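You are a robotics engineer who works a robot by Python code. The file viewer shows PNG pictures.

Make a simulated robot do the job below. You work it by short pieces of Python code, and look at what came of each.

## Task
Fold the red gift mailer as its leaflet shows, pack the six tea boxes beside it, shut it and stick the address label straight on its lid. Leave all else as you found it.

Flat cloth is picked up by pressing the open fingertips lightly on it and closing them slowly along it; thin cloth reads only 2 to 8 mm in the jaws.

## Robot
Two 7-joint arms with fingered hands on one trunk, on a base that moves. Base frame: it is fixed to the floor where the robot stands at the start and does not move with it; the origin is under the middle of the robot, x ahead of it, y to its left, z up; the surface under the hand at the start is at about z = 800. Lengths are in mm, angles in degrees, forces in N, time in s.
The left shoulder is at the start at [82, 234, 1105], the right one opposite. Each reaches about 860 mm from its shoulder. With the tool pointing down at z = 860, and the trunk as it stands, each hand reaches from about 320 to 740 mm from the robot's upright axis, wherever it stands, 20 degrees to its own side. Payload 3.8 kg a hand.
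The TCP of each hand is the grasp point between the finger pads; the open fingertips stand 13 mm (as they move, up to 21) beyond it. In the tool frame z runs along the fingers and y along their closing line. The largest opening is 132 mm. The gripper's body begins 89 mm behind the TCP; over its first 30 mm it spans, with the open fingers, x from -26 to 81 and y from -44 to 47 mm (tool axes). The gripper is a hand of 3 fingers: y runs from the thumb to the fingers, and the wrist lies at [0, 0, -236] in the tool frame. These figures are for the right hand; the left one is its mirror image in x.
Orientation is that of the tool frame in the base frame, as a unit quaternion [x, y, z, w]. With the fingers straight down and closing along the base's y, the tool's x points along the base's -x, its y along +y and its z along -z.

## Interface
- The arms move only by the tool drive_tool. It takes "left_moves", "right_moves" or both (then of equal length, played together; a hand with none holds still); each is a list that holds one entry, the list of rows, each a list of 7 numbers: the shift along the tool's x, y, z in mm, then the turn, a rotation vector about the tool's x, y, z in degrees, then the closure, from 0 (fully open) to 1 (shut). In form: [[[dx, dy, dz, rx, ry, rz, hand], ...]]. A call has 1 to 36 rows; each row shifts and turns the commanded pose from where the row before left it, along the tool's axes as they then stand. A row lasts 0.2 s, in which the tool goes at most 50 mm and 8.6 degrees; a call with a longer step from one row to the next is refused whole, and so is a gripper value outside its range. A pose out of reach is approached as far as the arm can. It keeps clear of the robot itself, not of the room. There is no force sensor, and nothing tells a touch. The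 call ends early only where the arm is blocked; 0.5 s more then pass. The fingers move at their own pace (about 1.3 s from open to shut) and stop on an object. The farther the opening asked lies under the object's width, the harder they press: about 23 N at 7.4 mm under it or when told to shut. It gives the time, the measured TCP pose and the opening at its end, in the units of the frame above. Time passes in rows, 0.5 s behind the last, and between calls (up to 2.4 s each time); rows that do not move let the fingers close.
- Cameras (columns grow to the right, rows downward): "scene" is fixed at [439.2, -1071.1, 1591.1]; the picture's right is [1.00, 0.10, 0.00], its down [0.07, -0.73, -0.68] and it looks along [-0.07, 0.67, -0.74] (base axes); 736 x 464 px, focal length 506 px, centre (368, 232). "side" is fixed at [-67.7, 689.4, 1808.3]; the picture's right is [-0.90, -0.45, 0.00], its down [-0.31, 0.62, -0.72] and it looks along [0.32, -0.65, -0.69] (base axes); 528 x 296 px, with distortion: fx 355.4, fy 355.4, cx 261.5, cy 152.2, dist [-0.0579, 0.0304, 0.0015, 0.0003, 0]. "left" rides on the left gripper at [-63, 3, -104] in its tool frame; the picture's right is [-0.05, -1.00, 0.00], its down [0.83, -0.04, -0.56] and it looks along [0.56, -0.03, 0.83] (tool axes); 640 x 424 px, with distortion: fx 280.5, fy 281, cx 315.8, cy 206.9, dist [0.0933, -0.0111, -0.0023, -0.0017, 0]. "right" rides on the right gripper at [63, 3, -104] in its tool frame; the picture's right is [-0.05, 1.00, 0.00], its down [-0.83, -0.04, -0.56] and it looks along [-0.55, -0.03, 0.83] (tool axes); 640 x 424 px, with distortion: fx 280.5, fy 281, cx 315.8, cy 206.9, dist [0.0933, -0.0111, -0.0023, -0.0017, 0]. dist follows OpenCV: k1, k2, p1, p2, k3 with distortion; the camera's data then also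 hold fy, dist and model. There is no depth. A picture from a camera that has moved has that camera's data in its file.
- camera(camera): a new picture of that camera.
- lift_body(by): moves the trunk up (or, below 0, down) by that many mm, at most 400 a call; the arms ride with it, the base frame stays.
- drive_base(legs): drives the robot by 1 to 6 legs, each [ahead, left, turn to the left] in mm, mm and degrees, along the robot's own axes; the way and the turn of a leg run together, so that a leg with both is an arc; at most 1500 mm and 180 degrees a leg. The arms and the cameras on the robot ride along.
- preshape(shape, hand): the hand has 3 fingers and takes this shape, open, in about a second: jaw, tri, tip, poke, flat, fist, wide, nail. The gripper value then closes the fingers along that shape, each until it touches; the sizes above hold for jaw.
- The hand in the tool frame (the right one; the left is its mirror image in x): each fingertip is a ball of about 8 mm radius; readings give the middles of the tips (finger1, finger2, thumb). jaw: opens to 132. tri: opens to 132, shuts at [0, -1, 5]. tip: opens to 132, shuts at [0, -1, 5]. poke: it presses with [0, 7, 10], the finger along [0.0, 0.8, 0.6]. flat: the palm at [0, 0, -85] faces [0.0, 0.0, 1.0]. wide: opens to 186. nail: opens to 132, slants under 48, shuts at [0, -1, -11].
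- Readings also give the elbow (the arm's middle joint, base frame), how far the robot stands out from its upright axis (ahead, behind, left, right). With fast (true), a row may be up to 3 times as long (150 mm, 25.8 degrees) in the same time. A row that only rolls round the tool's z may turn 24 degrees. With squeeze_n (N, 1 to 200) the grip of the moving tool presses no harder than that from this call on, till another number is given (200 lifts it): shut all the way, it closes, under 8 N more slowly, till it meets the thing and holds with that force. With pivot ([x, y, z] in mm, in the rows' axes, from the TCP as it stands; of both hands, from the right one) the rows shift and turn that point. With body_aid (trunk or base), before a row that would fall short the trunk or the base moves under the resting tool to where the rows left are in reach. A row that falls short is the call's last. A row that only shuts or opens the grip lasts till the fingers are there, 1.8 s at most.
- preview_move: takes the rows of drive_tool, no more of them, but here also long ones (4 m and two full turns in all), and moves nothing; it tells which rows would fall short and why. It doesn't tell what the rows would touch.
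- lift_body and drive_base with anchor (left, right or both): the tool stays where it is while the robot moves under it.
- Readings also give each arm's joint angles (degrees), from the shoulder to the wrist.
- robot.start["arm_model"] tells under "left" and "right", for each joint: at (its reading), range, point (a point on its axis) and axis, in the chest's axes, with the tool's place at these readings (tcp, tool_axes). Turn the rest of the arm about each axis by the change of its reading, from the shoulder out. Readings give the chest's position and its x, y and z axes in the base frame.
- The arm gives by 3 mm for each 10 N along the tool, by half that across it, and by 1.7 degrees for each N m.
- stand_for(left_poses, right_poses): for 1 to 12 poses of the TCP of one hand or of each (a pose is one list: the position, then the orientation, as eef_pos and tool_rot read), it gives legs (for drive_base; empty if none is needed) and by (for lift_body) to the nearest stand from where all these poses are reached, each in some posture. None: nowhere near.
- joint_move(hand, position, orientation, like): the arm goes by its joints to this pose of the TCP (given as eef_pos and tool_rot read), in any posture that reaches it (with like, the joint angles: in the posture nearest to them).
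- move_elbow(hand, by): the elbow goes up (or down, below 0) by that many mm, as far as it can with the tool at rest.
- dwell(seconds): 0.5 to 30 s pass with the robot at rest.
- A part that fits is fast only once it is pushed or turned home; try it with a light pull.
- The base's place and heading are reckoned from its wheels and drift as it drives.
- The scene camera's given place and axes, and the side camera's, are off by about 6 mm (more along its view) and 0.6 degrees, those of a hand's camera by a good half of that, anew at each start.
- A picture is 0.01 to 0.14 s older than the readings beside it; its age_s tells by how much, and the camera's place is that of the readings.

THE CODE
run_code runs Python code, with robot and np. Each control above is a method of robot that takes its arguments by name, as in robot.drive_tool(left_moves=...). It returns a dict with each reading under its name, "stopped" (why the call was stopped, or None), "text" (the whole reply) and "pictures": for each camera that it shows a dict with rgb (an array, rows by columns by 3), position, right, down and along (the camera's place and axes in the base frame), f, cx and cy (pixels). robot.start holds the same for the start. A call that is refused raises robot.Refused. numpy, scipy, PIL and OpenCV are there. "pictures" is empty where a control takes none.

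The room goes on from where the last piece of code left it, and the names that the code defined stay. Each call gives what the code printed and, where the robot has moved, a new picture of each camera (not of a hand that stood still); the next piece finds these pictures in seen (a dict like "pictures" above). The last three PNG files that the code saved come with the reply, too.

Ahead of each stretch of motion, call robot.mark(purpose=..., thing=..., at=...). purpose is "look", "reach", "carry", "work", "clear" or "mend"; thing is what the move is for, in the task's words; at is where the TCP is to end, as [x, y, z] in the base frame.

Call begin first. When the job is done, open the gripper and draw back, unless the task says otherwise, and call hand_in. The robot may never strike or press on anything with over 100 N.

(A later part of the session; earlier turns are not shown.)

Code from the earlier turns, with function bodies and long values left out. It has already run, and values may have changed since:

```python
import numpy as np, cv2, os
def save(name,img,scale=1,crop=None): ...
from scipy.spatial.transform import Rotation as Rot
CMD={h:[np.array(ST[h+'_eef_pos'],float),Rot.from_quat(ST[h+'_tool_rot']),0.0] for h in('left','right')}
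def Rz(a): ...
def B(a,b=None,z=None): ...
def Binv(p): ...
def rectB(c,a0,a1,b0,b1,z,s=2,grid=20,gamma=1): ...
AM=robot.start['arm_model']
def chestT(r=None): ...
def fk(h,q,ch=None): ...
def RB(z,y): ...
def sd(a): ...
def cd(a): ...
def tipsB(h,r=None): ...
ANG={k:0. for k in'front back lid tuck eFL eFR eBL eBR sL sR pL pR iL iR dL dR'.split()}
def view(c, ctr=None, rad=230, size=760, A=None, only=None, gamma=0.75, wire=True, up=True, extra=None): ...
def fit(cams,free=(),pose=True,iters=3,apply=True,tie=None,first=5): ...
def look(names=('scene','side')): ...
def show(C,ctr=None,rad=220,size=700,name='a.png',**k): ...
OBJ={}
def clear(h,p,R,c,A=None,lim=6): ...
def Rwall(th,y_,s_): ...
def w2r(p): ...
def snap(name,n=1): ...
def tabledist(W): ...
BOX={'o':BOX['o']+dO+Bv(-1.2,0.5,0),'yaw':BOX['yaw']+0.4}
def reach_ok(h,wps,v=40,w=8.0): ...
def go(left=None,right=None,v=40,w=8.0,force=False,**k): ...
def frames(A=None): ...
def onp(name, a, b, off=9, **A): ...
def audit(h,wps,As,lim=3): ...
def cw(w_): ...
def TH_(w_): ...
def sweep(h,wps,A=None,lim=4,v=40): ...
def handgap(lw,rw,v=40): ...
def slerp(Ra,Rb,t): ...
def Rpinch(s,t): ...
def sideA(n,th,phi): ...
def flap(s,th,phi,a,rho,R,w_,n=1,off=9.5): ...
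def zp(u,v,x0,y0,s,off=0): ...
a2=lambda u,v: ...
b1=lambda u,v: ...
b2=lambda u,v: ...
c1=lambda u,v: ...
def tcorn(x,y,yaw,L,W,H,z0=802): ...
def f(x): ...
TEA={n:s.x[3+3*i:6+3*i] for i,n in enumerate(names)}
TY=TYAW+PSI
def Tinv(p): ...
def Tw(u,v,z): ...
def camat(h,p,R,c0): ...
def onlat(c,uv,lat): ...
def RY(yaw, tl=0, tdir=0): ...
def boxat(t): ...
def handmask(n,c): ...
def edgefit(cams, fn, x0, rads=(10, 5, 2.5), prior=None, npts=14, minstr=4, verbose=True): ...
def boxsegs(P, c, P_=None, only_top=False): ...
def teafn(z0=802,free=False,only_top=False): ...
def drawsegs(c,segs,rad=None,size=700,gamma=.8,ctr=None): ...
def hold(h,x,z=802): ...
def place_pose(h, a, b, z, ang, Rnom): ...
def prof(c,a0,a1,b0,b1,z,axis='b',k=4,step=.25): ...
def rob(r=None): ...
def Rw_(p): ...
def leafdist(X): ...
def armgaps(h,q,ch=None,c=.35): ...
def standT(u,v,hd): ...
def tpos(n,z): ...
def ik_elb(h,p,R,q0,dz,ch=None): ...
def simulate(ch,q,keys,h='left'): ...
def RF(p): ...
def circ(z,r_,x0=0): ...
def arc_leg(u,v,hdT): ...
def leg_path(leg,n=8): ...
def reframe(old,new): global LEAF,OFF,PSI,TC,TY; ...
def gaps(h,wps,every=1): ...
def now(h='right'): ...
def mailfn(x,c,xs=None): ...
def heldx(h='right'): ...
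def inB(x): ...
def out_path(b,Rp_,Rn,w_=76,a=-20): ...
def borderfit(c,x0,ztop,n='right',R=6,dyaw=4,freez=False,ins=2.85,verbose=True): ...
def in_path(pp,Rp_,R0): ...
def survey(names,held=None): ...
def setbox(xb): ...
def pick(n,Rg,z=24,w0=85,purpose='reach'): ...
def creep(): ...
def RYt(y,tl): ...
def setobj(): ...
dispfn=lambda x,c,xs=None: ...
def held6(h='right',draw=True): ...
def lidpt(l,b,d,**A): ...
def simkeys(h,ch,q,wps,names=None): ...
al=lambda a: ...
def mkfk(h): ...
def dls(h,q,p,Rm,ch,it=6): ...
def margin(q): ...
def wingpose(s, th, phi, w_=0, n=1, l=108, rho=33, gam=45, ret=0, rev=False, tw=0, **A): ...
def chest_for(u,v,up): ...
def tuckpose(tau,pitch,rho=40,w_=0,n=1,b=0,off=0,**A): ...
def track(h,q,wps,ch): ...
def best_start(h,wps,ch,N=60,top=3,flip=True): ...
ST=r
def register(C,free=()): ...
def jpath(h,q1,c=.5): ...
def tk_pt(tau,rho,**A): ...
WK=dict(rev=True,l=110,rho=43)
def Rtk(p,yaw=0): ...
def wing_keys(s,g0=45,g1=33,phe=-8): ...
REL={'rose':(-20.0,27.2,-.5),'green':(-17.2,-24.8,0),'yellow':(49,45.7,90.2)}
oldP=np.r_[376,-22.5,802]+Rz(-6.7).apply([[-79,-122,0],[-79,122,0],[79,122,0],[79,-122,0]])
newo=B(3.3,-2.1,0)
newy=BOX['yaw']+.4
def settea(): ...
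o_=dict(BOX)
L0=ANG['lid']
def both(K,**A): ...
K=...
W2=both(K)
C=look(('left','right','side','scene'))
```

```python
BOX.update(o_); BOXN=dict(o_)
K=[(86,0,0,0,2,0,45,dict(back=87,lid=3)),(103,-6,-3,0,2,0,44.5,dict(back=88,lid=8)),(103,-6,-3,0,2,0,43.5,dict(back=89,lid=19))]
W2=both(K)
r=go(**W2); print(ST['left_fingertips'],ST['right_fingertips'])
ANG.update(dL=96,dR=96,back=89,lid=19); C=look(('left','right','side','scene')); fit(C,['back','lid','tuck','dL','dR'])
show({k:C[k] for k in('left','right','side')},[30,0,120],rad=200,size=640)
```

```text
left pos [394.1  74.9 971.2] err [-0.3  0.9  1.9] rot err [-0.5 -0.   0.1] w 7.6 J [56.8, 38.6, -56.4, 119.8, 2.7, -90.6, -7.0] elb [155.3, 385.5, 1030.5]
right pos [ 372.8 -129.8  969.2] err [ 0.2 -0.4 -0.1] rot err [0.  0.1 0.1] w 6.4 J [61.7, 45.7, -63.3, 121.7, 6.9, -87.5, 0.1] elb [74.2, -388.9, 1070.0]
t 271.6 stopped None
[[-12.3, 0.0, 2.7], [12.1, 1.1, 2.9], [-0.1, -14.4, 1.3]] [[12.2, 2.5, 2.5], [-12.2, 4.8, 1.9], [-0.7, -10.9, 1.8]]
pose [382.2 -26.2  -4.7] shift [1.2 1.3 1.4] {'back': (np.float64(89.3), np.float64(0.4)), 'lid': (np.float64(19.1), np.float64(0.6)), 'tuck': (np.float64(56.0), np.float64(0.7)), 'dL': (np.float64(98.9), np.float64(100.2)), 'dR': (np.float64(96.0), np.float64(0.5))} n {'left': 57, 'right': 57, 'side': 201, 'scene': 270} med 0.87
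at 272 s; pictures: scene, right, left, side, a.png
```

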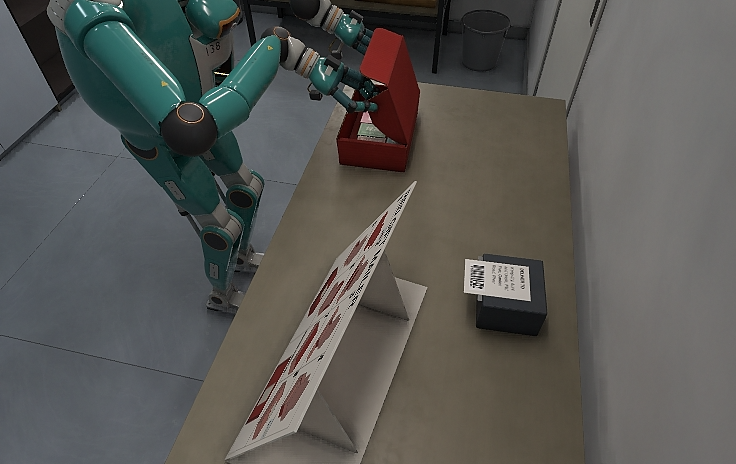

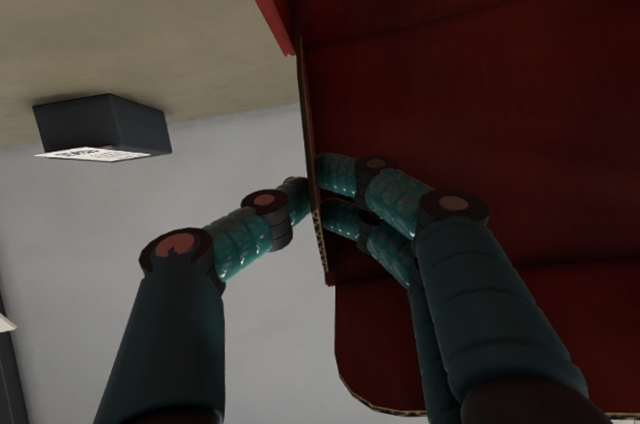

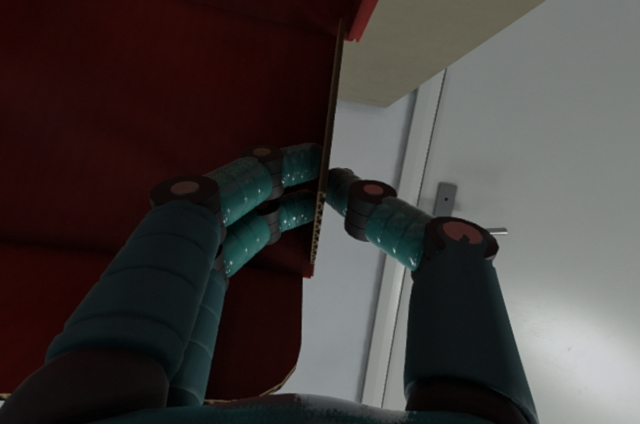

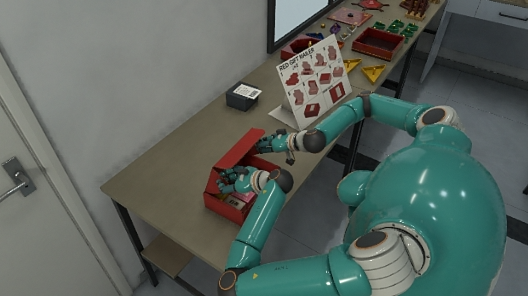

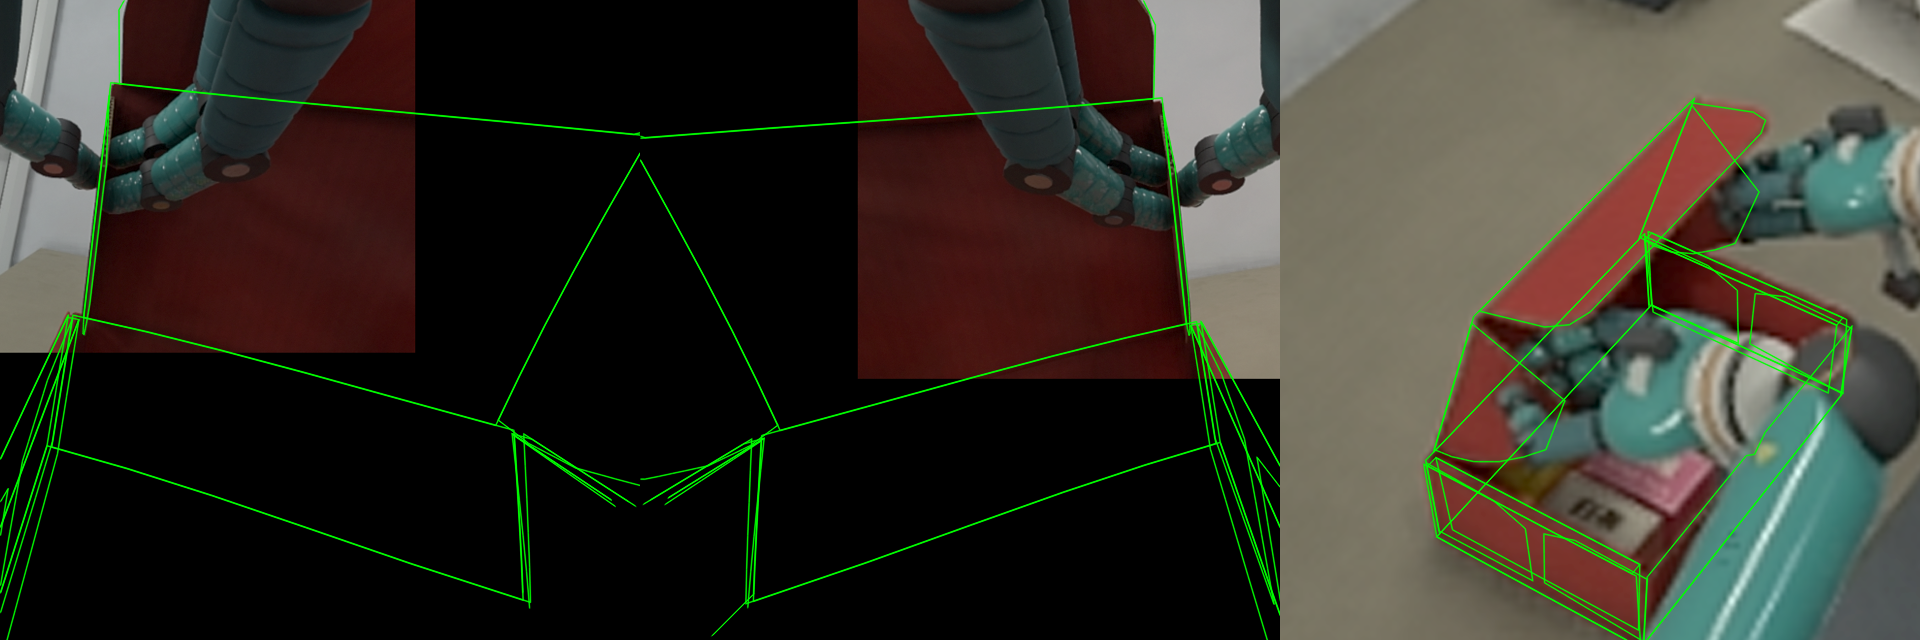

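```python
import inspect
BOXF=dict(BOX)
C=look(('scene','side','left','right'))
save('a.png',np.hstack([view(C['scene'],[0,0,90],260,760,wire=False),view(C['side'],[0,0,90],260,760,wire=False)]))
save('b.png',np.hstack([view(C['scene'],[0,0,90],260,760),view(C['side'],[0,0,90],260,760)]))
save('c.png',np.hstack([C['left']['rgb'],C['right']['rgb']]))
print({k:v for k,v in ST.items() if k not in('pictures','text')})
```

```text
{'stopped': None, 'clock': 271.6, 'left_eef_pos': [394.1, 74.9, 971.2], 'left_tool_rot': [0.857, 0.015, 0.511, 0.056], 'left_width': 7.6, 'left_shape': 'jaw', 'left_fingertips': [[-12.3, 0.0, 2.7], [12.1, 1.1, 2.9], [-0.1, -14.4, 1.3]], 'left_joint angles': [56.8, 38.6, -56.4, 119.8, 2.7, -90.6, -7.0], 'left_elbow': [155.3, 385.5, 1030.5], 'right_eef_pos': [372.8, -129.8, 969.2], 'right_tool_rot': [0.103, 0.852, -0.001, 0.513], 'right_width': 6.4, 'right_shape': 'jaw', 'right_fingertips': [[12.2, 2.5, 2.5], [-12.2, 4.8, 1.9], [-0.7, -10.9, 1.8]], 'right_joint angles': [61.7, 45.7, -63.3, 121.7, 6.9, -87.5, 0.1], 'right_elbow': [74.2, -388.9, 1070.0], "left joints allow a turn about the tool's z of": [250.0, -160.0], "right joints allow a turn about the tool's z of": [190.0, -250.0], 'trunk travel left (down, up)': [-479.0, 3.0], 'robot x, y, heading': [-154.2, 38.9, -6.5], 'stands out': [566.0, 280.0, 444.0, 467.0], 'chest position': [-171.5, 42.9, 1181.3], 'chest axes': [[0.9852, -0.1085, -0.1324], [0.1095, 0.994, 0.0], [0.1316, -0.0145, 0.9912]], 'bad': False}
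at 272 s; pictures: a.png, b.png, c.png
```

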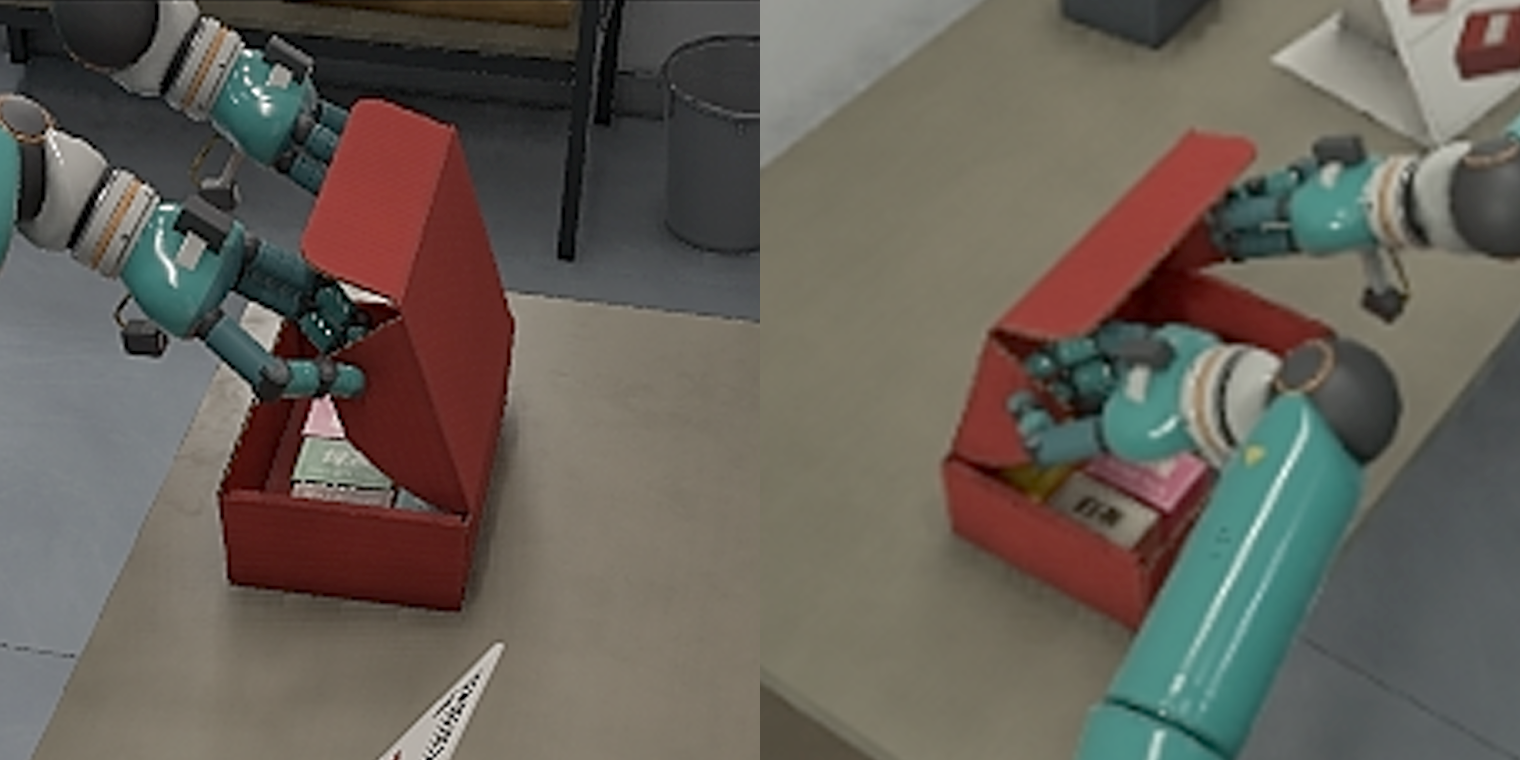

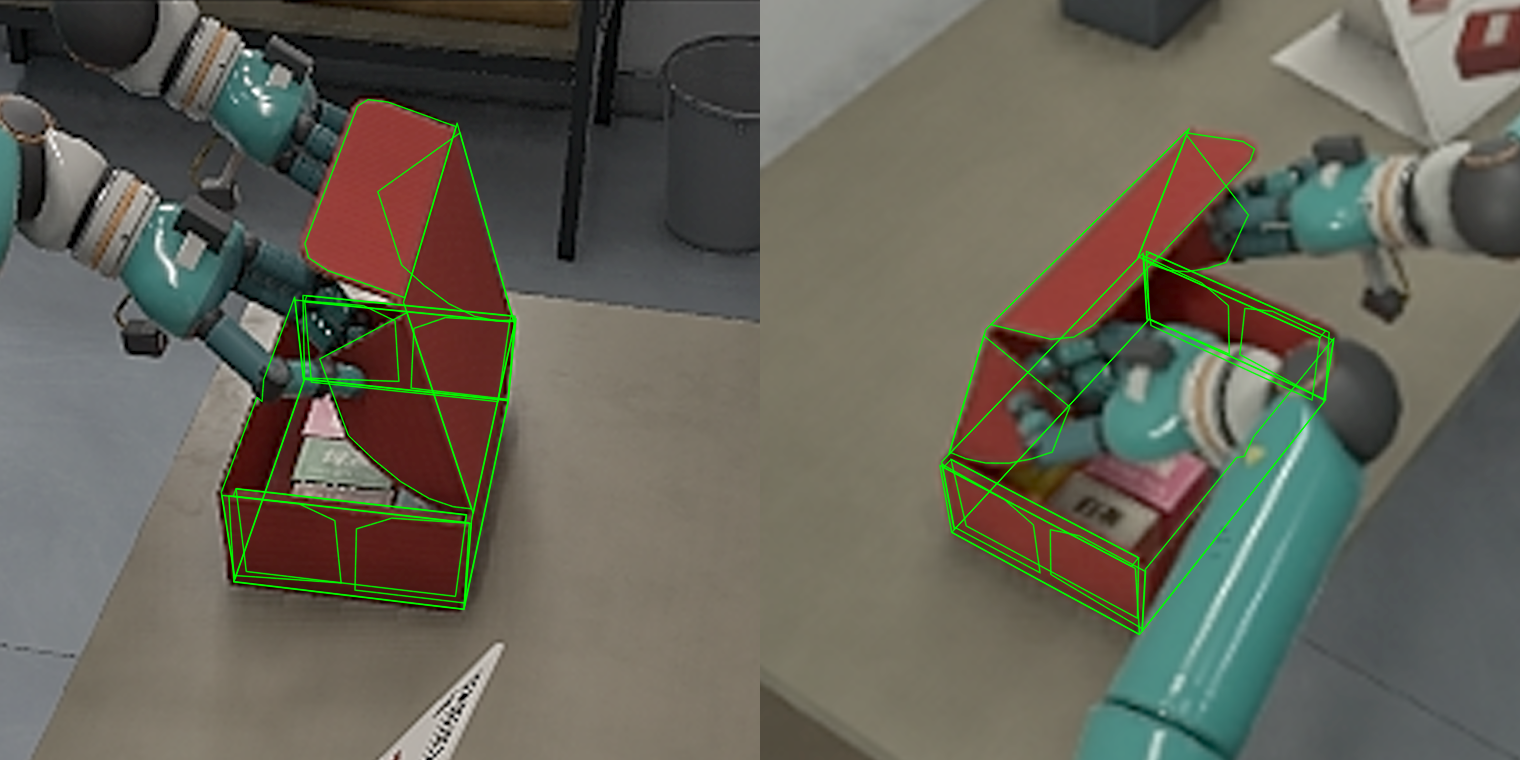

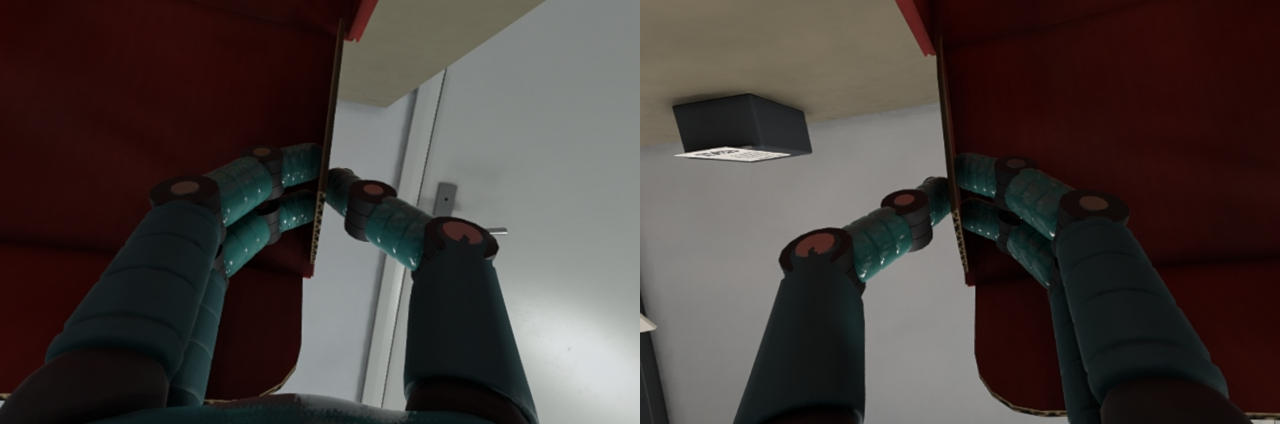

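```python
BOX.update(BOXN)
W=both([(103,-6,-3,0,1,0,43.5,al(72))])
for h in W:
    p,R,c,n=W[h][0]; print(h,(p-CMD[h][0]).round(1),np.degrees((CMD[h][1].inv()*R).as_rotvec()).round(1),c,CMD[h][2])
```

```text
left [-1.3  0.1  0. ] [ 0. -0.  0.] 1.0 1.0
right [-1.3  0.1  0. ] [ 0.  0. -0.] 1.0 1.0
at 272 s; pictures: none, as the robot has not moved
```

```python
K=[(103,-6,-3,0,2,0,41.5,al(62)),(103,-6,-3,0,3,0,38.5,al(50))]
W=both(K)
for h in W: audit(h,W[h],[{**k[7],'dL':98,'dR':97} for k in K],lim=5)
robot.mark(purpose='work',thing='mailer lid with its wings',at=[float(x) for x in W['right'][-1][0]])
r=go(**W)
ANG.update(al(50))
C=look(('scene','side','left','right'))
save('a.png',np.hstack([view(C['scene'],[0,0,90],220,760,wire=False),view(C['side'],[0,0,90],220,760,wire=False)]))
save('b.png',np.hstack([view(C['scene'],[0,0,90],220,760),view(C['side'],[0,0,90],220,760)]))
save('c.png',np.hstack([(255*(C[h]['rgb']/255.)**.6).astype(np.uint8) for h in('left','right')]))
print(tipsB('left'),tipsB('right'))
```

```text
{'back': 90, 'lid': 28, 'dL': 98, 'dR': 97} {'dL': 'thtip -9'}
{'back': 90, 'lid': 40, 'dL': 98, 'dR': 97} {'dL': 'thtip -9'}
{'back': 90, 'lid': 28, 'dL': 98, 'dR': 97} {'dR': 'thtip -9'}
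{'back': 90, 'lid': 40, 'dL': 98, 'dR': 97} {'dR': 'thtip -9'}
left pos [363.4  78.  937.7] err [-0.5  0.7  4. ] rot err [-0.4 -0.4  0. ] w 6.9 J [47.5, 38.2, -69.0, 120.0, -29.4, -86.0, 4.6] elb [118.4, 399.8, 989.3]
right pos [ 341.3 -126.8  934.6] err [-0.8 -0.6  0.9] rot err [-0.  -0.2 -0.2] w 6.4 J [52.2, 43.4, -75.1, 121.2, -26.8, -87.0, 11.3] elb [41.2, -388.5, 1017.2]
t 273.1 stopped None
[[-28.3 101.3 123.2]
 [-23.7 103.6 147.1]
 [-27.9 117.2 133.4]] [[ -28.7  -98.9  120.6]
 [ -24.7  -99.9  144.8]
 [ -27.4 -113.9  131.5]]
at 273 s; pictures: scene, right, left, side, a.png, b.png, c.png
```

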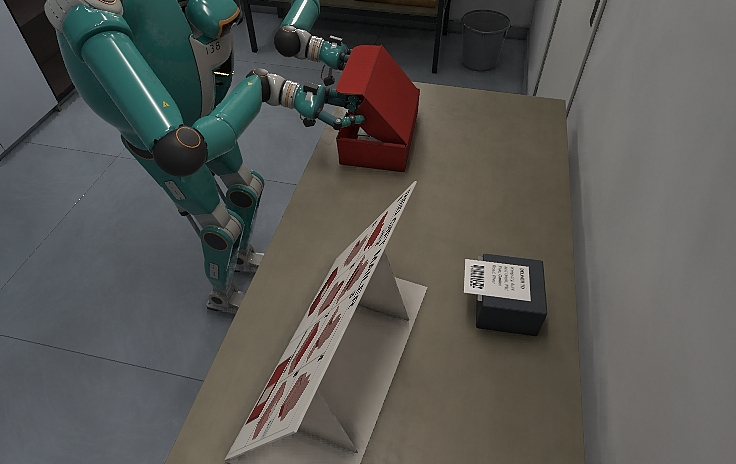

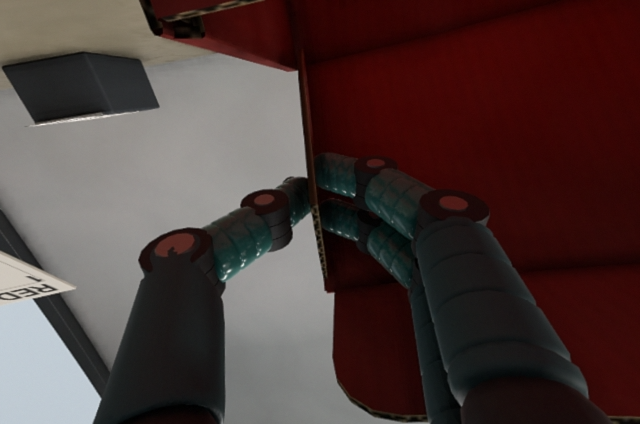

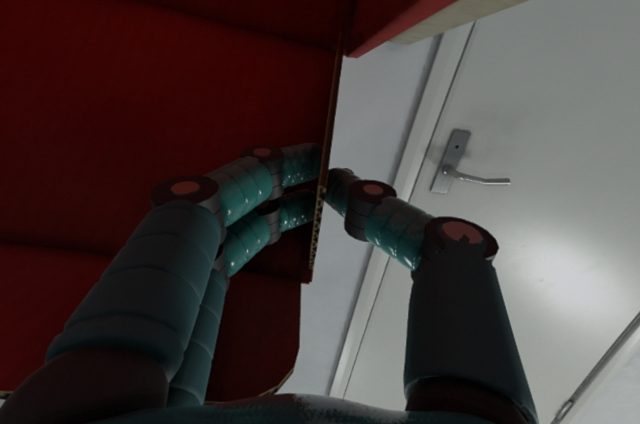

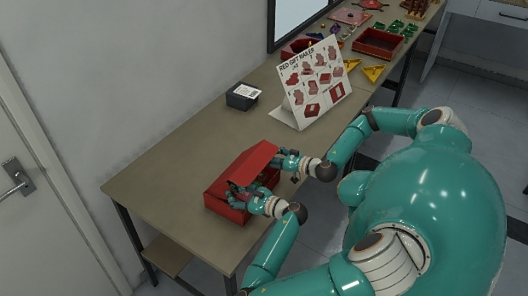

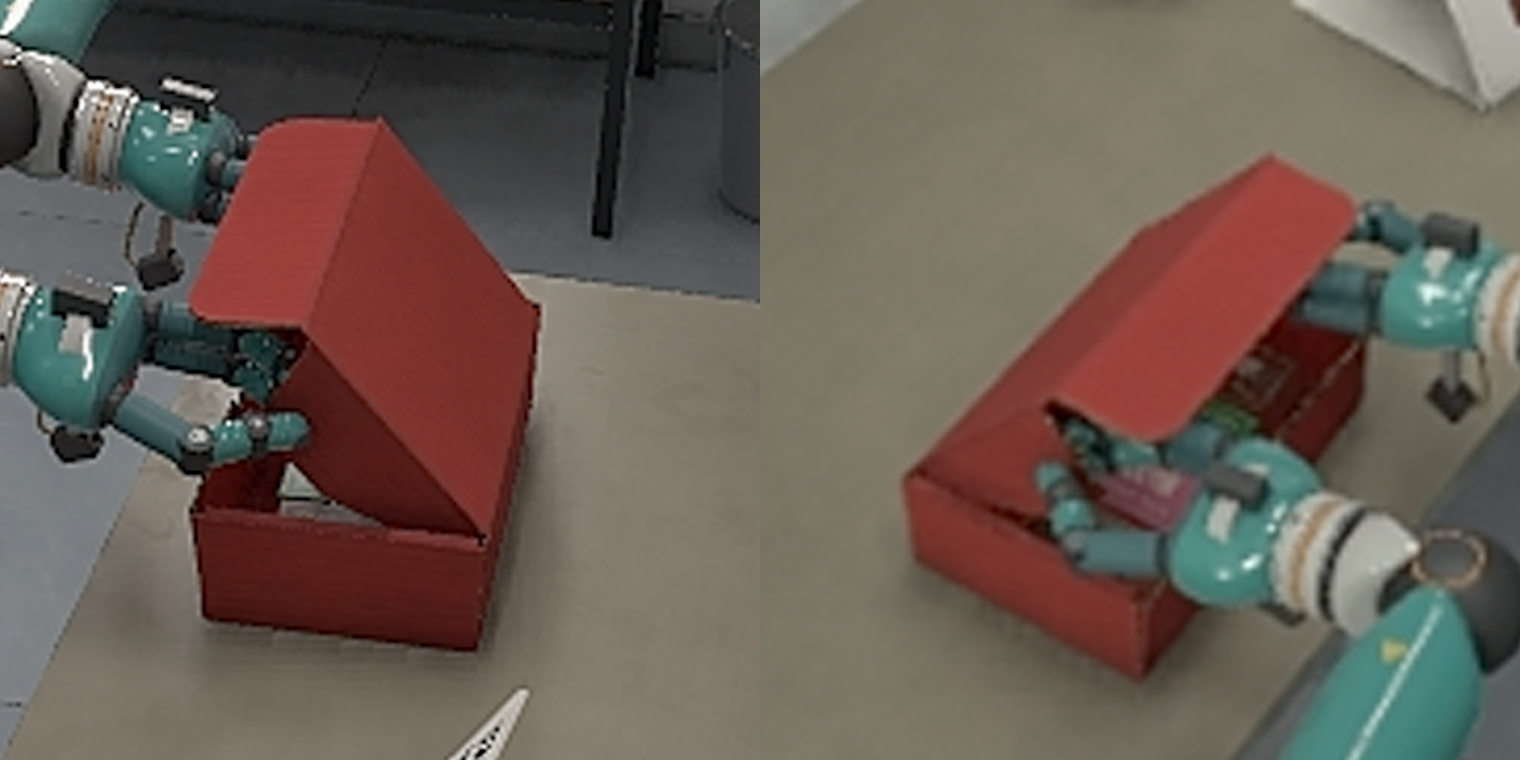

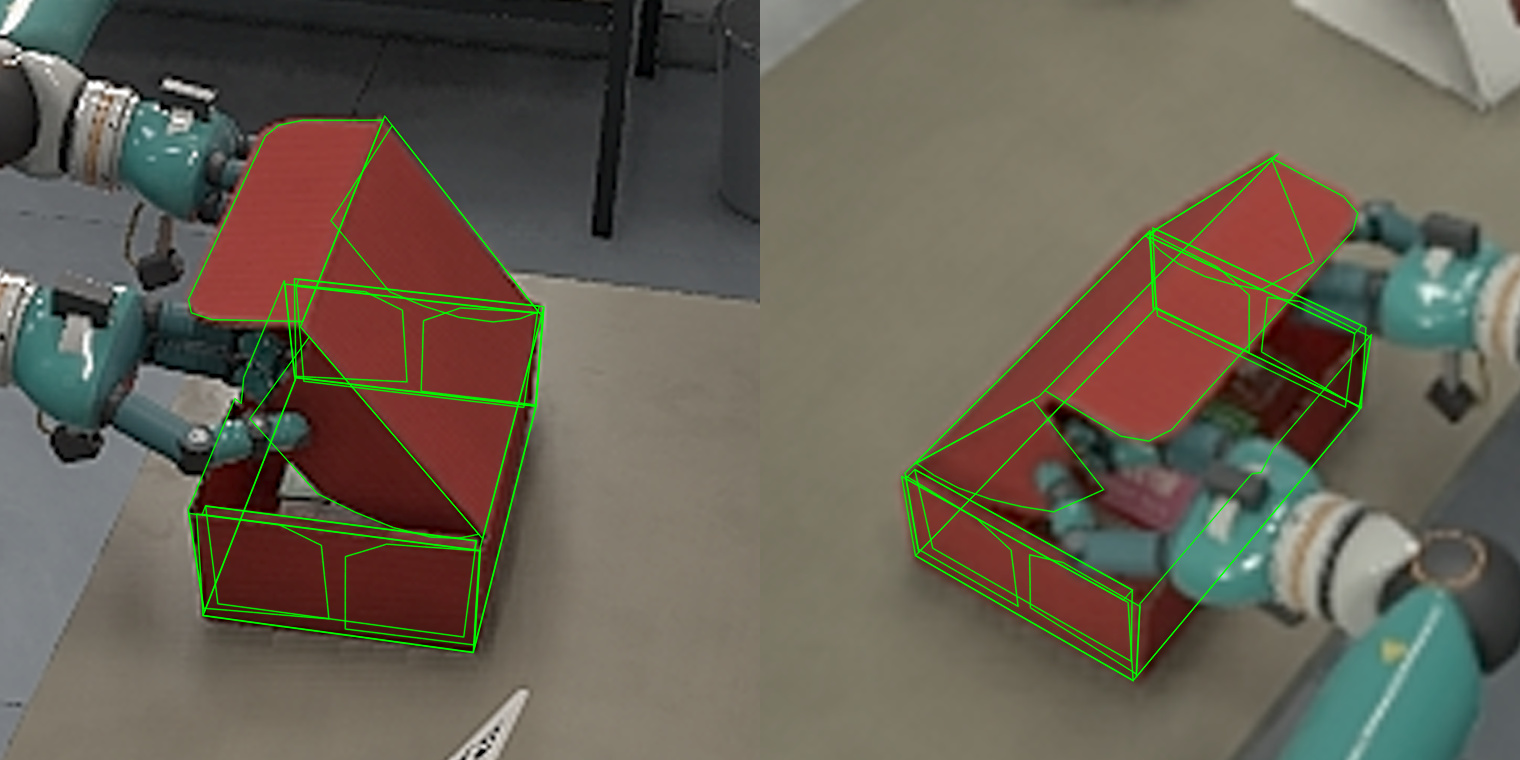

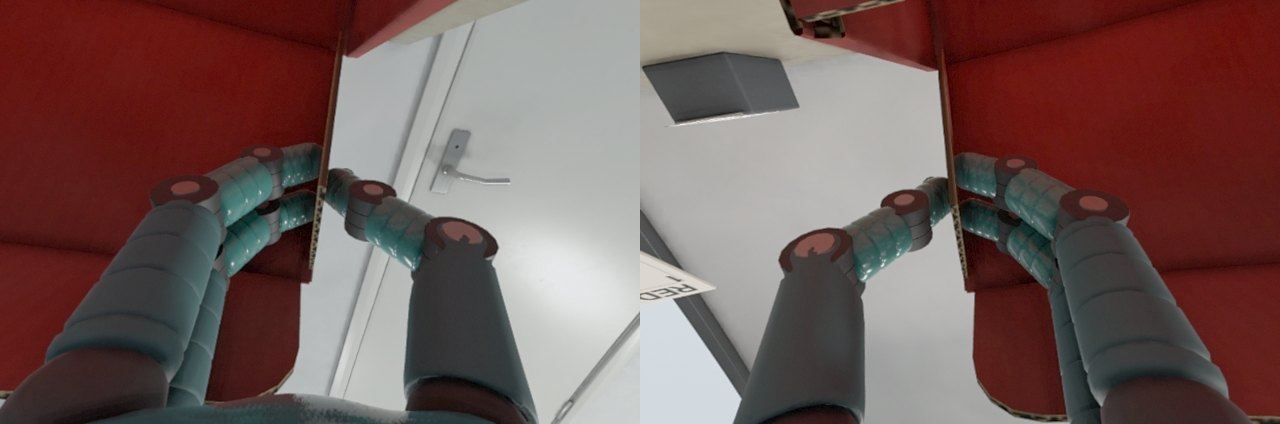

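```python
r0=robot.camera(camera='left'); print({k:r0[k] for k in r0 if 'eef' in k or 'rot' in k or 'width' in k or k=='clock' or 'chest' in k})
print(CMD['left'][0],CMD['right'][0])
def crop(c,x0,y0,x1,y1,s,g=.55): return (255*(cv2.resize(c['rgb'][y0:y1,x0:x1],None,fx=s,fy=s,interpolation=cv2.INTER_CUBIC)/255.)**g).astype(np.uint8)
save('a.png',np.hstack([crop(C['left'],280,0,420,140,5.4),crop(C['right'],220,0,360,140,5.4)]))
save('b.png',view(C['side'],[30,112,80],90,800,wire=False))
```

```text
{}
[363.85439067  77.26577563 933.70037352] [ 342.1113679  -126.18880956  933.70037352]
at 273 s; pictures: a.png, b.png
```

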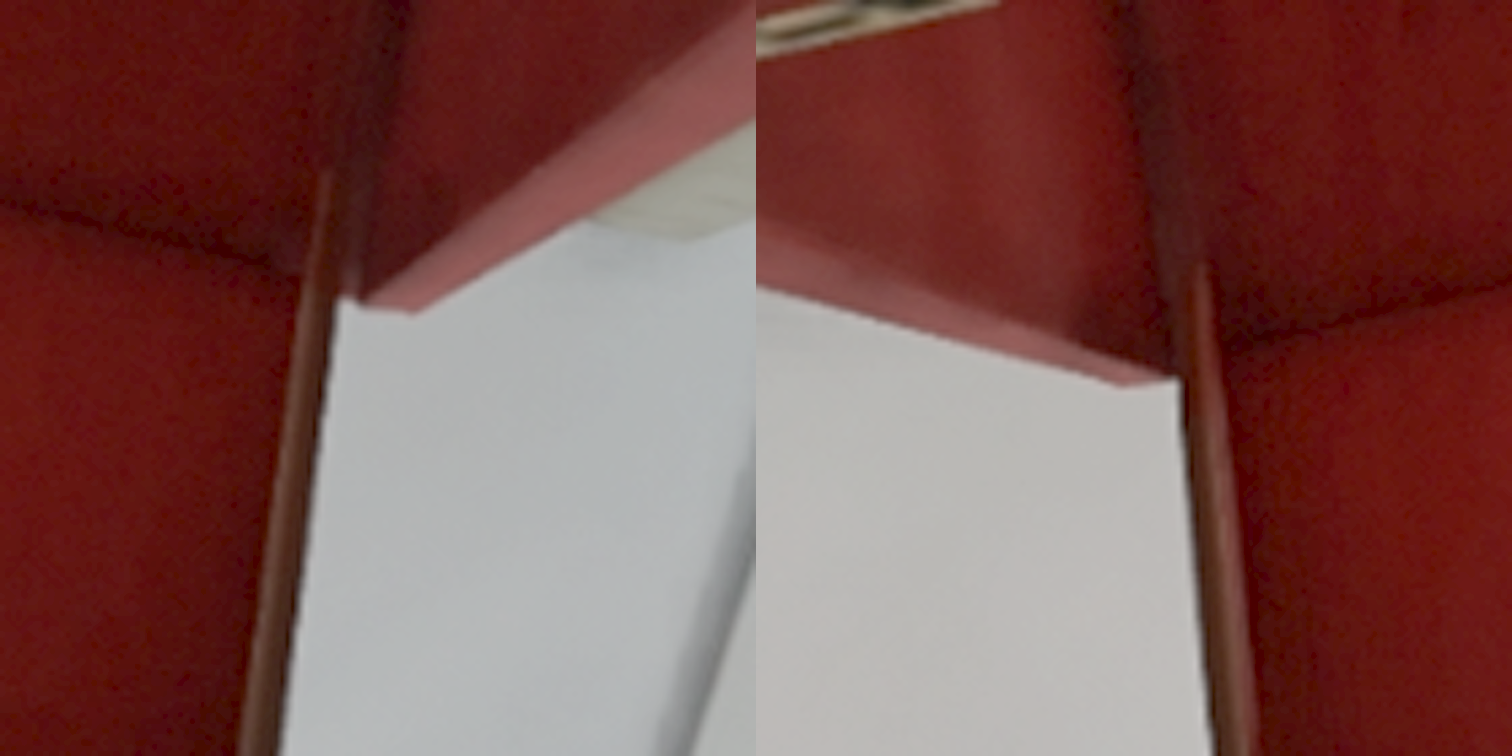

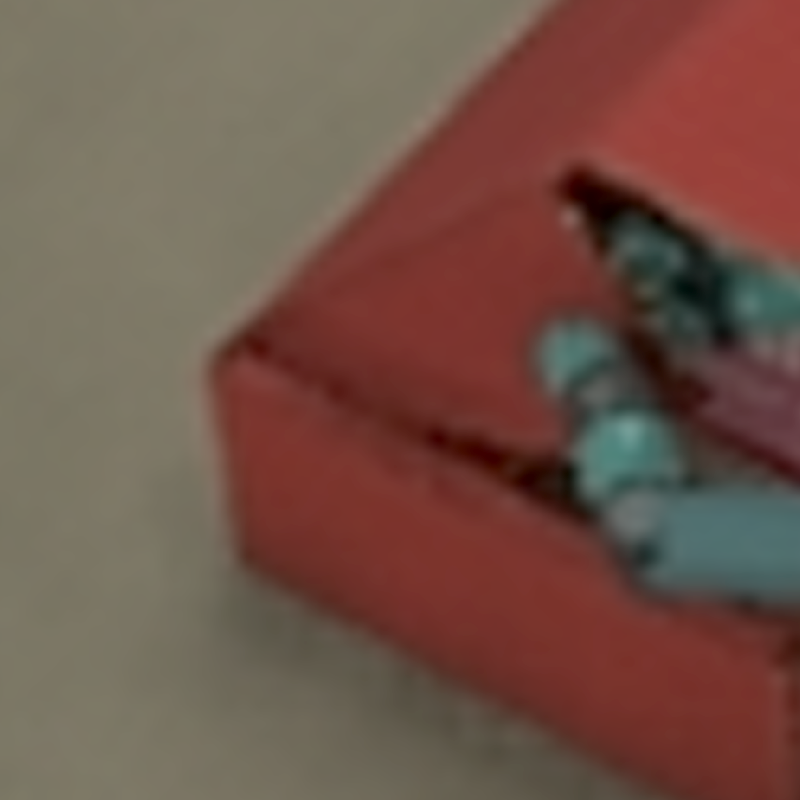

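```python
for h,sx in(('left',-1),('right',1)):
    c=robot.camera(camera=h)['pictures'][h]
    print(h,np.round(c['position'],1),(CMD[h][0]+CMD[h][1].apply([63*sx,3,-104])).round(1),np.round(seen[h]['position'],1))
print(ST['text'])
print(AM['left']['range'],AM['right']['range'])
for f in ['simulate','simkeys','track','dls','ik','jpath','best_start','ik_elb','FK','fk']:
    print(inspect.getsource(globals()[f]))
```

```text
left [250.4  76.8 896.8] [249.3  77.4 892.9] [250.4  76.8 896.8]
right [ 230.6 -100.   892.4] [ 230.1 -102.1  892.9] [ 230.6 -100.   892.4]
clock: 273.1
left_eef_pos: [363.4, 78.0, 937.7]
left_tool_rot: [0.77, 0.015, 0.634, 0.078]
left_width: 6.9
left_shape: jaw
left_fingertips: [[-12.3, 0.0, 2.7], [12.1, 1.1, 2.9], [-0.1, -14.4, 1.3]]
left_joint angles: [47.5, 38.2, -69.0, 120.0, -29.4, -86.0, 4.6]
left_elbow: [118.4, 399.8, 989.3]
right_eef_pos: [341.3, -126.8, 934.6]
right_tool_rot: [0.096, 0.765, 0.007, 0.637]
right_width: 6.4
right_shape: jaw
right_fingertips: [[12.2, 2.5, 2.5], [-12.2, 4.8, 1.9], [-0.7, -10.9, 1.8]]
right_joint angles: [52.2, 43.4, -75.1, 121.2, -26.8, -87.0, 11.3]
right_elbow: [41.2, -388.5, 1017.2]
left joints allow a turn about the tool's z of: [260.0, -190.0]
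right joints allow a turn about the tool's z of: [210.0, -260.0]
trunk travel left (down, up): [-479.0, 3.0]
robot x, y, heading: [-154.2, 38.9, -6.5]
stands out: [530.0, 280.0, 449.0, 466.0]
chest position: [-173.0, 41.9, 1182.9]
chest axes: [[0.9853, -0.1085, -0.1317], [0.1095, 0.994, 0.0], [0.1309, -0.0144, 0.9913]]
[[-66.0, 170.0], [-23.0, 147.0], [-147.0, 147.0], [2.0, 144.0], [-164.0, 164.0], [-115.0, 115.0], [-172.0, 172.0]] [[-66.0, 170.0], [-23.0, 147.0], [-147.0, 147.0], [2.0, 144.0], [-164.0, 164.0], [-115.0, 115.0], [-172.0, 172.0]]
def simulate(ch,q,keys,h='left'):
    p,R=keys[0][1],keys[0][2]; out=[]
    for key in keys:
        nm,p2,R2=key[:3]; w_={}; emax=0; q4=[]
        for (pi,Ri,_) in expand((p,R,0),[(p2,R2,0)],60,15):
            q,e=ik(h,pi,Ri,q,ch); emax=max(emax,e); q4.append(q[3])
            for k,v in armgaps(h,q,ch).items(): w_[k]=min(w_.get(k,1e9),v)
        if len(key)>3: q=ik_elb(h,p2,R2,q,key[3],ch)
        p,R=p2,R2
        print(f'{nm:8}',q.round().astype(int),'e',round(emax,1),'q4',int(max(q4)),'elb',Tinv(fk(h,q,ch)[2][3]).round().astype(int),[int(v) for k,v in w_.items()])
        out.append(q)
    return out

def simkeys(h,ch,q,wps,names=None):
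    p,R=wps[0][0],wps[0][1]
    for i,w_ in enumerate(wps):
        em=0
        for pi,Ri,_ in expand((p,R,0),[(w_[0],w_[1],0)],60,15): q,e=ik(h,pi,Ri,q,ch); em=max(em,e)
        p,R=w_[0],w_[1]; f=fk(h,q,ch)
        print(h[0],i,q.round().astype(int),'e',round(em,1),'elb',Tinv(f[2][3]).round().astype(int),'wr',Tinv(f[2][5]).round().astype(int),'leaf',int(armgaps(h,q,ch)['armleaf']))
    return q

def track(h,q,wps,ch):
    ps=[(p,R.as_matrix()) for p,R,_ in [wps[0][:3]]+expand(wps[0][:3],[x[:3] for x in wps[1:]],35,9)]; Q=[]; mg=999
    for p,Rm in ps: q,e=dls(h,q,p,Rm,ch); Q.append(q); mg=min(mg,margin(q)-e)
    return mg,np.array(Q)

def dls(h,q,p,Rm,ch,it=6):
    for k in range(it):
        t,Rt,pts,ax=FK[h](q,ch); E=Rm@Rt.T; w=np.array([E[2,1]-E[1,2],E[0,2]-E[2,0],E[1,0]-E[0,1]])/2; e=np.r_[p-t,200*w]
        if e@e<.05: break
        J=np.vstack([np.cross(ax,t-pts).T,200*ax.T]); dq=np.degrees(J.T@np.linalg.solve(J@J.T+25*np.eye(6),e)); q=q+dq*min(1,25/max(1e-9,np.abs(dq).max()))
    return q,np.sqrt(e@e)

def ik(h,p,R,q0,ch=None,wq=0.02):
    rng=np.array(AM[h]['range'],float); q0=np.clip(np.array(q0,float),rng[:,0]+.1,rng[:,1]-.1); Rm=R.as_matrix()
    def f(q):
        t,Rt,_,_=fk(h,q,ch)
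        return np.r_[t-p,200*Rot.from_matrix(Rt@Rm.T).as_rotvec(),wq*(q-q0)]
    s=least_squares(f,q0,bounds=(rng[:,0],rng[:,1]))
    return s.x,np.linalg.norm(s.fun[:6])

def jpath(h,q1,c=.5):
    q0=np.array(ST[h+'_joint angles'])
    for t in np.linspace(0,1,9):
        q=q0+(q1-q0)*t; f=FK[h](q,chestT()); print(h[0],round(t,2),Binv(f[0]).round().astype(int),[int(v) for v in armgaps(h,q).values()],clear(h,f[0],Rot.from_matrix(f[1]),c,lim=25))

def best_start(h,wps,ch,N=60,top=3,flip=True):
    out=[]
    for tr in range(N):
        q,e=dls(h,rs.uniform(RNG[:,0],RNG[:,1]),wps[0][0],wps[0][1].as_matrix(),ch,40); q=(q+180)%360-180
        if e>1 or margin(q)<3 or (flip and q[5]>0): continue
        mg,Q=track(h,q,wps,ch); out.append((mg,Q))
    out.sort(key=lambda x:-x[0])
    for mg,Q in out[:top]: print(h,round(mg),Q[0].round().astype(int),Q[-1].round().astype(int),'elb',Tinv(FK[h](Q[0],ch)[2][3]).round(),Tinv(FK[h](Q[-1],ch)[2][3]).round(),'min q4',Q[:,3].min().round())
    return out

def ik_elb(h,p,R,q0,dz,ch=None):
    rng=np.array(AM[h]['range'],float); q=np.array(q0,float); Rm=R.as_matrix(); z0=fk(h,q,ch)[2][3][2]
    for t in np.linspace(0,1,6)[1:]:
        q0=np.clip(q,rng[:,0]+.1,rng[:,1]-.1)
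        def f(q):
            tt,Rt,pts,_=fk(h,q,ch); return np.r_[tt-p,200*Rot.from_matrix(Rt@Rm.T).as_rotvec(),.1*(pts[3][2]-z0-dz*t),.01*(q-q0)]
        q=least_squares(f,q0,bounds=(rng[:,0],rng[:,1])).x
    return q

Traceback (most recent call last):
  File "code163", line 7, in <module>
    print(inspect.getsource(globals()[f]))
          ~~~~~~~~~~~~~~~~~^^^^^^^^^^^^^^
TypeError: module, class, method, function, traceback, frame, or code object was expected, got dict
at 273 s; pictures: none, as the robot has not moved
```

```python
fit(C,free=('lid','tuck'),apply=False)
for a,g in((43,37),(40,36),(38,35),(36,34),(36,30),(36,38),(33,30),(33,34)):
    W=both([(103,-6,-3,0,1,0,g,al(a))]); A={**al(a),'dL':98,'dR':97,'tuck':56}
    print(a,g,clear('left',*W['left'][0][:3],A,lim=16))
```

```text
pose [382.1 -24.8  -4.7] shift [1.  2.6 1.4] {'lid': (np.float64(39.5), np.float64(0.2)), 'tuck': (np.float64(52.0), np.float64(0.9))} n {'scene': 242, 'side': 236, 'left': 91, 'right': 76} med 1.09
43 37 {'tuck': 'f2p 10', 'dL': 'thtip -9'}
40 36 {'tuck': 'f2p 9', 'dL': 'thtip -9'}
38 35 {'tuck': 'f2p 7', 'dL': 'thtip -9'}
36 34 {'front': 'f1p 12', 'tuck': 'f2p 6', 'dL': 'thtip -9'}
36 30 {'front': 'f1m 16', 'tuck': 'f2p 0', 'dL': 'thtip -9'}
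36 38 {'front': 'f1p 9', 'tuck': 'f2p 11', 'dL': 'thtip -9', 'sL': 'thm 14', 'pL': 'thm 14'}
33 30 {'front': 'f1m 7', 'tuck': 'f2p 0', 'eFL': 'thm 14', 'dL': 'thtip -9', 'sL': 'thm 11', 'pL': 'thm 11', 'iL': 'thm 12'}
33 34 {'front': 'f1p 4', 'tuck': 'f2p 6', 'eFL': 'thm 12', 'dL': 'thtip -9', 'sL': 'thm 9', 'pL': 'thm 9', 'iL': 'thm 11', 'table': 'cam 12'}
at 273 s; pictures: none, as the robot has not moved
```

```python
print(robot.start['chest position'],robot.start['chest axes'],robot.start['trunk travel left (down, up)'],robot.start['robot x, y, heading'])
print(Tinv(B(0,0,0)),TY,BOX['yaw']); print(OBJ.keys())
for h in('left','right'): print(h,Tinv(fk(h,np.array(ST[h+'_joint angles']))[2]).round() if False else [Tinv(p).round() for p in fk(h,np.array(ST[h+'_joint angles']))[2]])
```

```text
[35.5, -0.8, 1096.1] [[0.9095, 0.0, -0.4156], [0.0, 1.0, 0.0], [0.4156, 0.0, 0.9095]] [-394.0, 87.0] [0.0, -4.8, -0.1]
[ 1.54617574e+02 -2.80689745e+02  1.13686838e-13] -6.878479498787968 -6.1
dict_keys(['rose', 'white', 'green', 'yellow', 'black', 'mint', 'disp', 'wall'])
left [array([-386., -104.,  378.]), array([-371.,  -37.,  383.]), array([-312.,   15.,  326.]), array([-160.,  111.,  186.]), array([-128.,   17.,  171.]), array([-109., -184.,  181.]), array([ -55., -183.,  170.])]
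right [array([-382., -452.,  378.]), array([-364., -518.,  384.]), array([-301., -574.,  337.]), array([-140., -681.,  216.]), array([-113., -588.,  192.]), array([-105., -386.,  178.]), array([ -51., -386.,  167.])]
at 273 s; pictures: none, as the robot has not moved
```

```python
def AA(a,t): return {**al(a),'tuck':t}
def vgrip(a,t,rho,pitch=47,w_=None,b=0,gf=0,gt=0,n=1):
    A=AA(a,t); F=frames(A); Fp=(F['tuck']@[307+rho,b,1-9.3-gf,1])[:3]
    y=np.array([-sd(pitch),0,-cd(pitch)]); nl=-F['lid'][:3,2]; P0_=lidpt(0,b,0,**A)
    D=(9.3+gt-(Fp-P0_)@nl)/(-y@nl)
    if w_ is None: w_=D-17
    T=Fp-y*(w_+17); R=Rtk(pitch); l=(T-P0_)@F['lid'][:3,0]
    vgrip.info=dict(F=Fp.round(1),T=T.round(1),w=round(w_,1),l=round(l,1),gt=round((T-P0_)@nl-9.3,1))
    return (B(Fp)-R.apply([0,w_/2+8,4.5]),R,cw(w_),n)
for a,t,rho in((30,101,50),(24,102,44),(17,102,33)):
    vgrip(a,t,rho); print(a,t,vgrip.info)
def RL(p,yaw=0): # left hand, camera below / toward the robot, thumb to the left
    return Rot.from_rotvec(np.array([0,0,1.])*np.radians(yaw))*RB([cd(p),0,-sd(p)],[0,-1,0])
W0=both([(103,-6,-3,0,1,0,38.5,al(50)),(103,-6,-3,0,1,0,35,al(36)),(103,-6,-3,24,1,0,35,al(36)),(103,-6,-3,24,1,-50,35,al(36))])
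for h in W0: print(h,[Binv(w[0]).round() for w in W0[h]],W0[h][-1][1].as_matrix().round(2).tolist())
LP=[(B(-110,175,125),RL(10),cw(30)),(B(-50,200,135),RL(40),cw(30)),(B(50,200,115),RL(70),cw(50)),(B(118,140,85),RL(90),cw(100)),(B(112,45,60),RL(90),0),(B(104,35,50),RL(90),0)]
RP=[(B(-135,-100,112),W0['right'][-1][1]*Rz(0),cw(40)),(B(-140,-60,190),slerp(W0['right'][-1][1],Rtk(47),.6),cw(45)),vgrip(42,50,50,w_=45,gf=15),vgrip(36,75,50,w_=45),vgrip(30,101,50),vgrip(17,102,33),(B(-75,0,70),Rtk(62),cw(70))]
Q0={}
for h in W0:
    mg,Q=track(h,np.array(ST[h+'_joint angles']),W0[h],chestT()); Q0[h]=Q[-1]; print(h,round(mg),Q[-1].round())
u0,v0=Tinv(rob()[0])[:2]; print(u0,v0,rob()[1]-TY)
for du,dv,hd in((0,0,0),(0,0,-15),(0,0,-22),(50,0,-15),(70,0,0),(110,0,0),(60,-40,-20)):
    ch,_,_=standT(u0+du,v0+dv,hd)
    for h,P in(('left',LP),('right',RP)):
        q=Q0[h]
        for t in np.linspace(0,1,6)[1:]: q,e=dls(h,q,W0[h][-1][0],W0[h][-1][1].as_matrix(),standT(u0+du*t,v0+dv*t,hd*t)[0],10)
        mg,Q=track(h,q,[W0[h][-1]]+P,ch); print((du,dv,hd),h,'mg',round(mg),'start',q.round().astype(int),'end',Q[-1].round().astype(int),'q4',Q[:,3].min().round(),Q[:,3].max().round())
```

```text
30 101 {'F': array([-80.7,   0. , 107. ]), 'T': array([-34.7,   0. , 149.9]), 'w': np.float64(45.9), 'l': np.float64(136.7), 'gt': np.float64(0.0)}
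24 102 {'F': array([-81.3,   0. ,  95.6]), 'T': array([-38.2,   0. , 135.9]), 'w': np.float64(42.0), 'l': np.float64(132.4), 'gt': np.float64(0.0)}
17 102 {'F': array([-81.8,   0. ,  86.9]), 'T': array([-45.1,   0. , 121.2]), 'w': np.float64(33.2), 'l': np.float64(132.6), 'gt': np.float64(-0.0)}
left [array([-28., 102., 132.]), array([-39., 102., 104.]), array([-39., 102., 104.]), array([ 11., 102., 104.])] [[0.03, -0.11, 0.99], [0.14, -0.98, -0.11], [0.99, 0.14, -0.01]]
right [array([ -28., -102.,  132.]), array([ -39., -102.,  104.]), array([ -39., -102.,  104.]), array([  11., -102.,  104.])] [[0.01, 0.1, 0.99], [0.14, 0.98, -0.1], [-0.99, 0.14, -0.01]]
left 25 [ 47.  35. -73. 103. -45. -77.  17.]
right 23 [ 51.  39. -79. 105. -42. -79.  23.]
-384.71857711834156 -278.90988884467384 0.3784794987879678
(0, 0, 0) left mg -52 start [ 46  35 -73 104 -45 -77  17] end [ 93  -2 -64  -3  77 -79 -72] q4 -3.0 138.0
(0, 0, 0) right mg -3 start [ 51  39 -79 104 -42 -79  23] end [ 84  32 -83 106  49 -82 -84] q4 104.0 147.0
(0, 0, -15) left mg -4 start [ 37  48 -69 114 -46 -88  19] end [ 79  30 -60  42  75 -85 -49] q4 40.0 148.0
(0, 0, -15) right mg 7 start [ 58  25 -82  93 -42 -68  23] end [ 96  17 -92  94  57 -69 -89] q4 93.0 137.0
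(0, 0, -22) left mg -8 start [ 32  54 -67 119 -47 -94  21] end [ 72  43 -58  57  76 -86 -41] q4 56.0 152.0
(0, 0, -22) right mg 11 start [ 61  18 -83  87 -42 -62  24] end [103   9 -97  88  63 -62 -91] q4 87.0 133.0
(50, 0, -15) left mg -11 start [ 34  47 -72 121 -51 -94  16] end [ 73  38 -58  65  73 -88 -36] q4 64.0 154.0
(50, 0, -15) right mg -1 start [ 55  28 -84 102 -44 -74  20] end [ 89  18 -87 104  50 -80 -85] q4 102.0 145.0
(70, 0, 0) left mg -4 start [ 41  37 -76 114 -50 -85  14] end [ 82  15 -61  44  70 -87 -47] q4 43.0 148.0
(70, 0, 0) right mg -12 start [ 46  40 -82 115 -47 -88  19] end [  69   28  -72  119   39 -100  -84] q4 115.0 156.0
(110, 0, 0) left mg -10 start [ 38  37 -79 120 -54 -89  12] end [ 77  21 -59  63  68 -91 -37] q4 62.0 154.0
(110, 0, 0) right mg -17 start [ 43  40 -85 121 -52 -92  16] end [  57   22  -64  125   28 -112  -90] q4 121.0 160.0
(60, -40, -20) left mg -16 start [ 27  57 -71 127 -53 -98  21] end [ 69  54 -63  80  80 -84 -31] q4 79.0 160.0
(60, -40, -20) right mg 4 start [ 56  18 -85  97 -44 -74  18] end [ 88   7 -84  97  49 -83 -89] q4 97.0 140.0
at 273 s; pictures: none, as the robot has not moved
```

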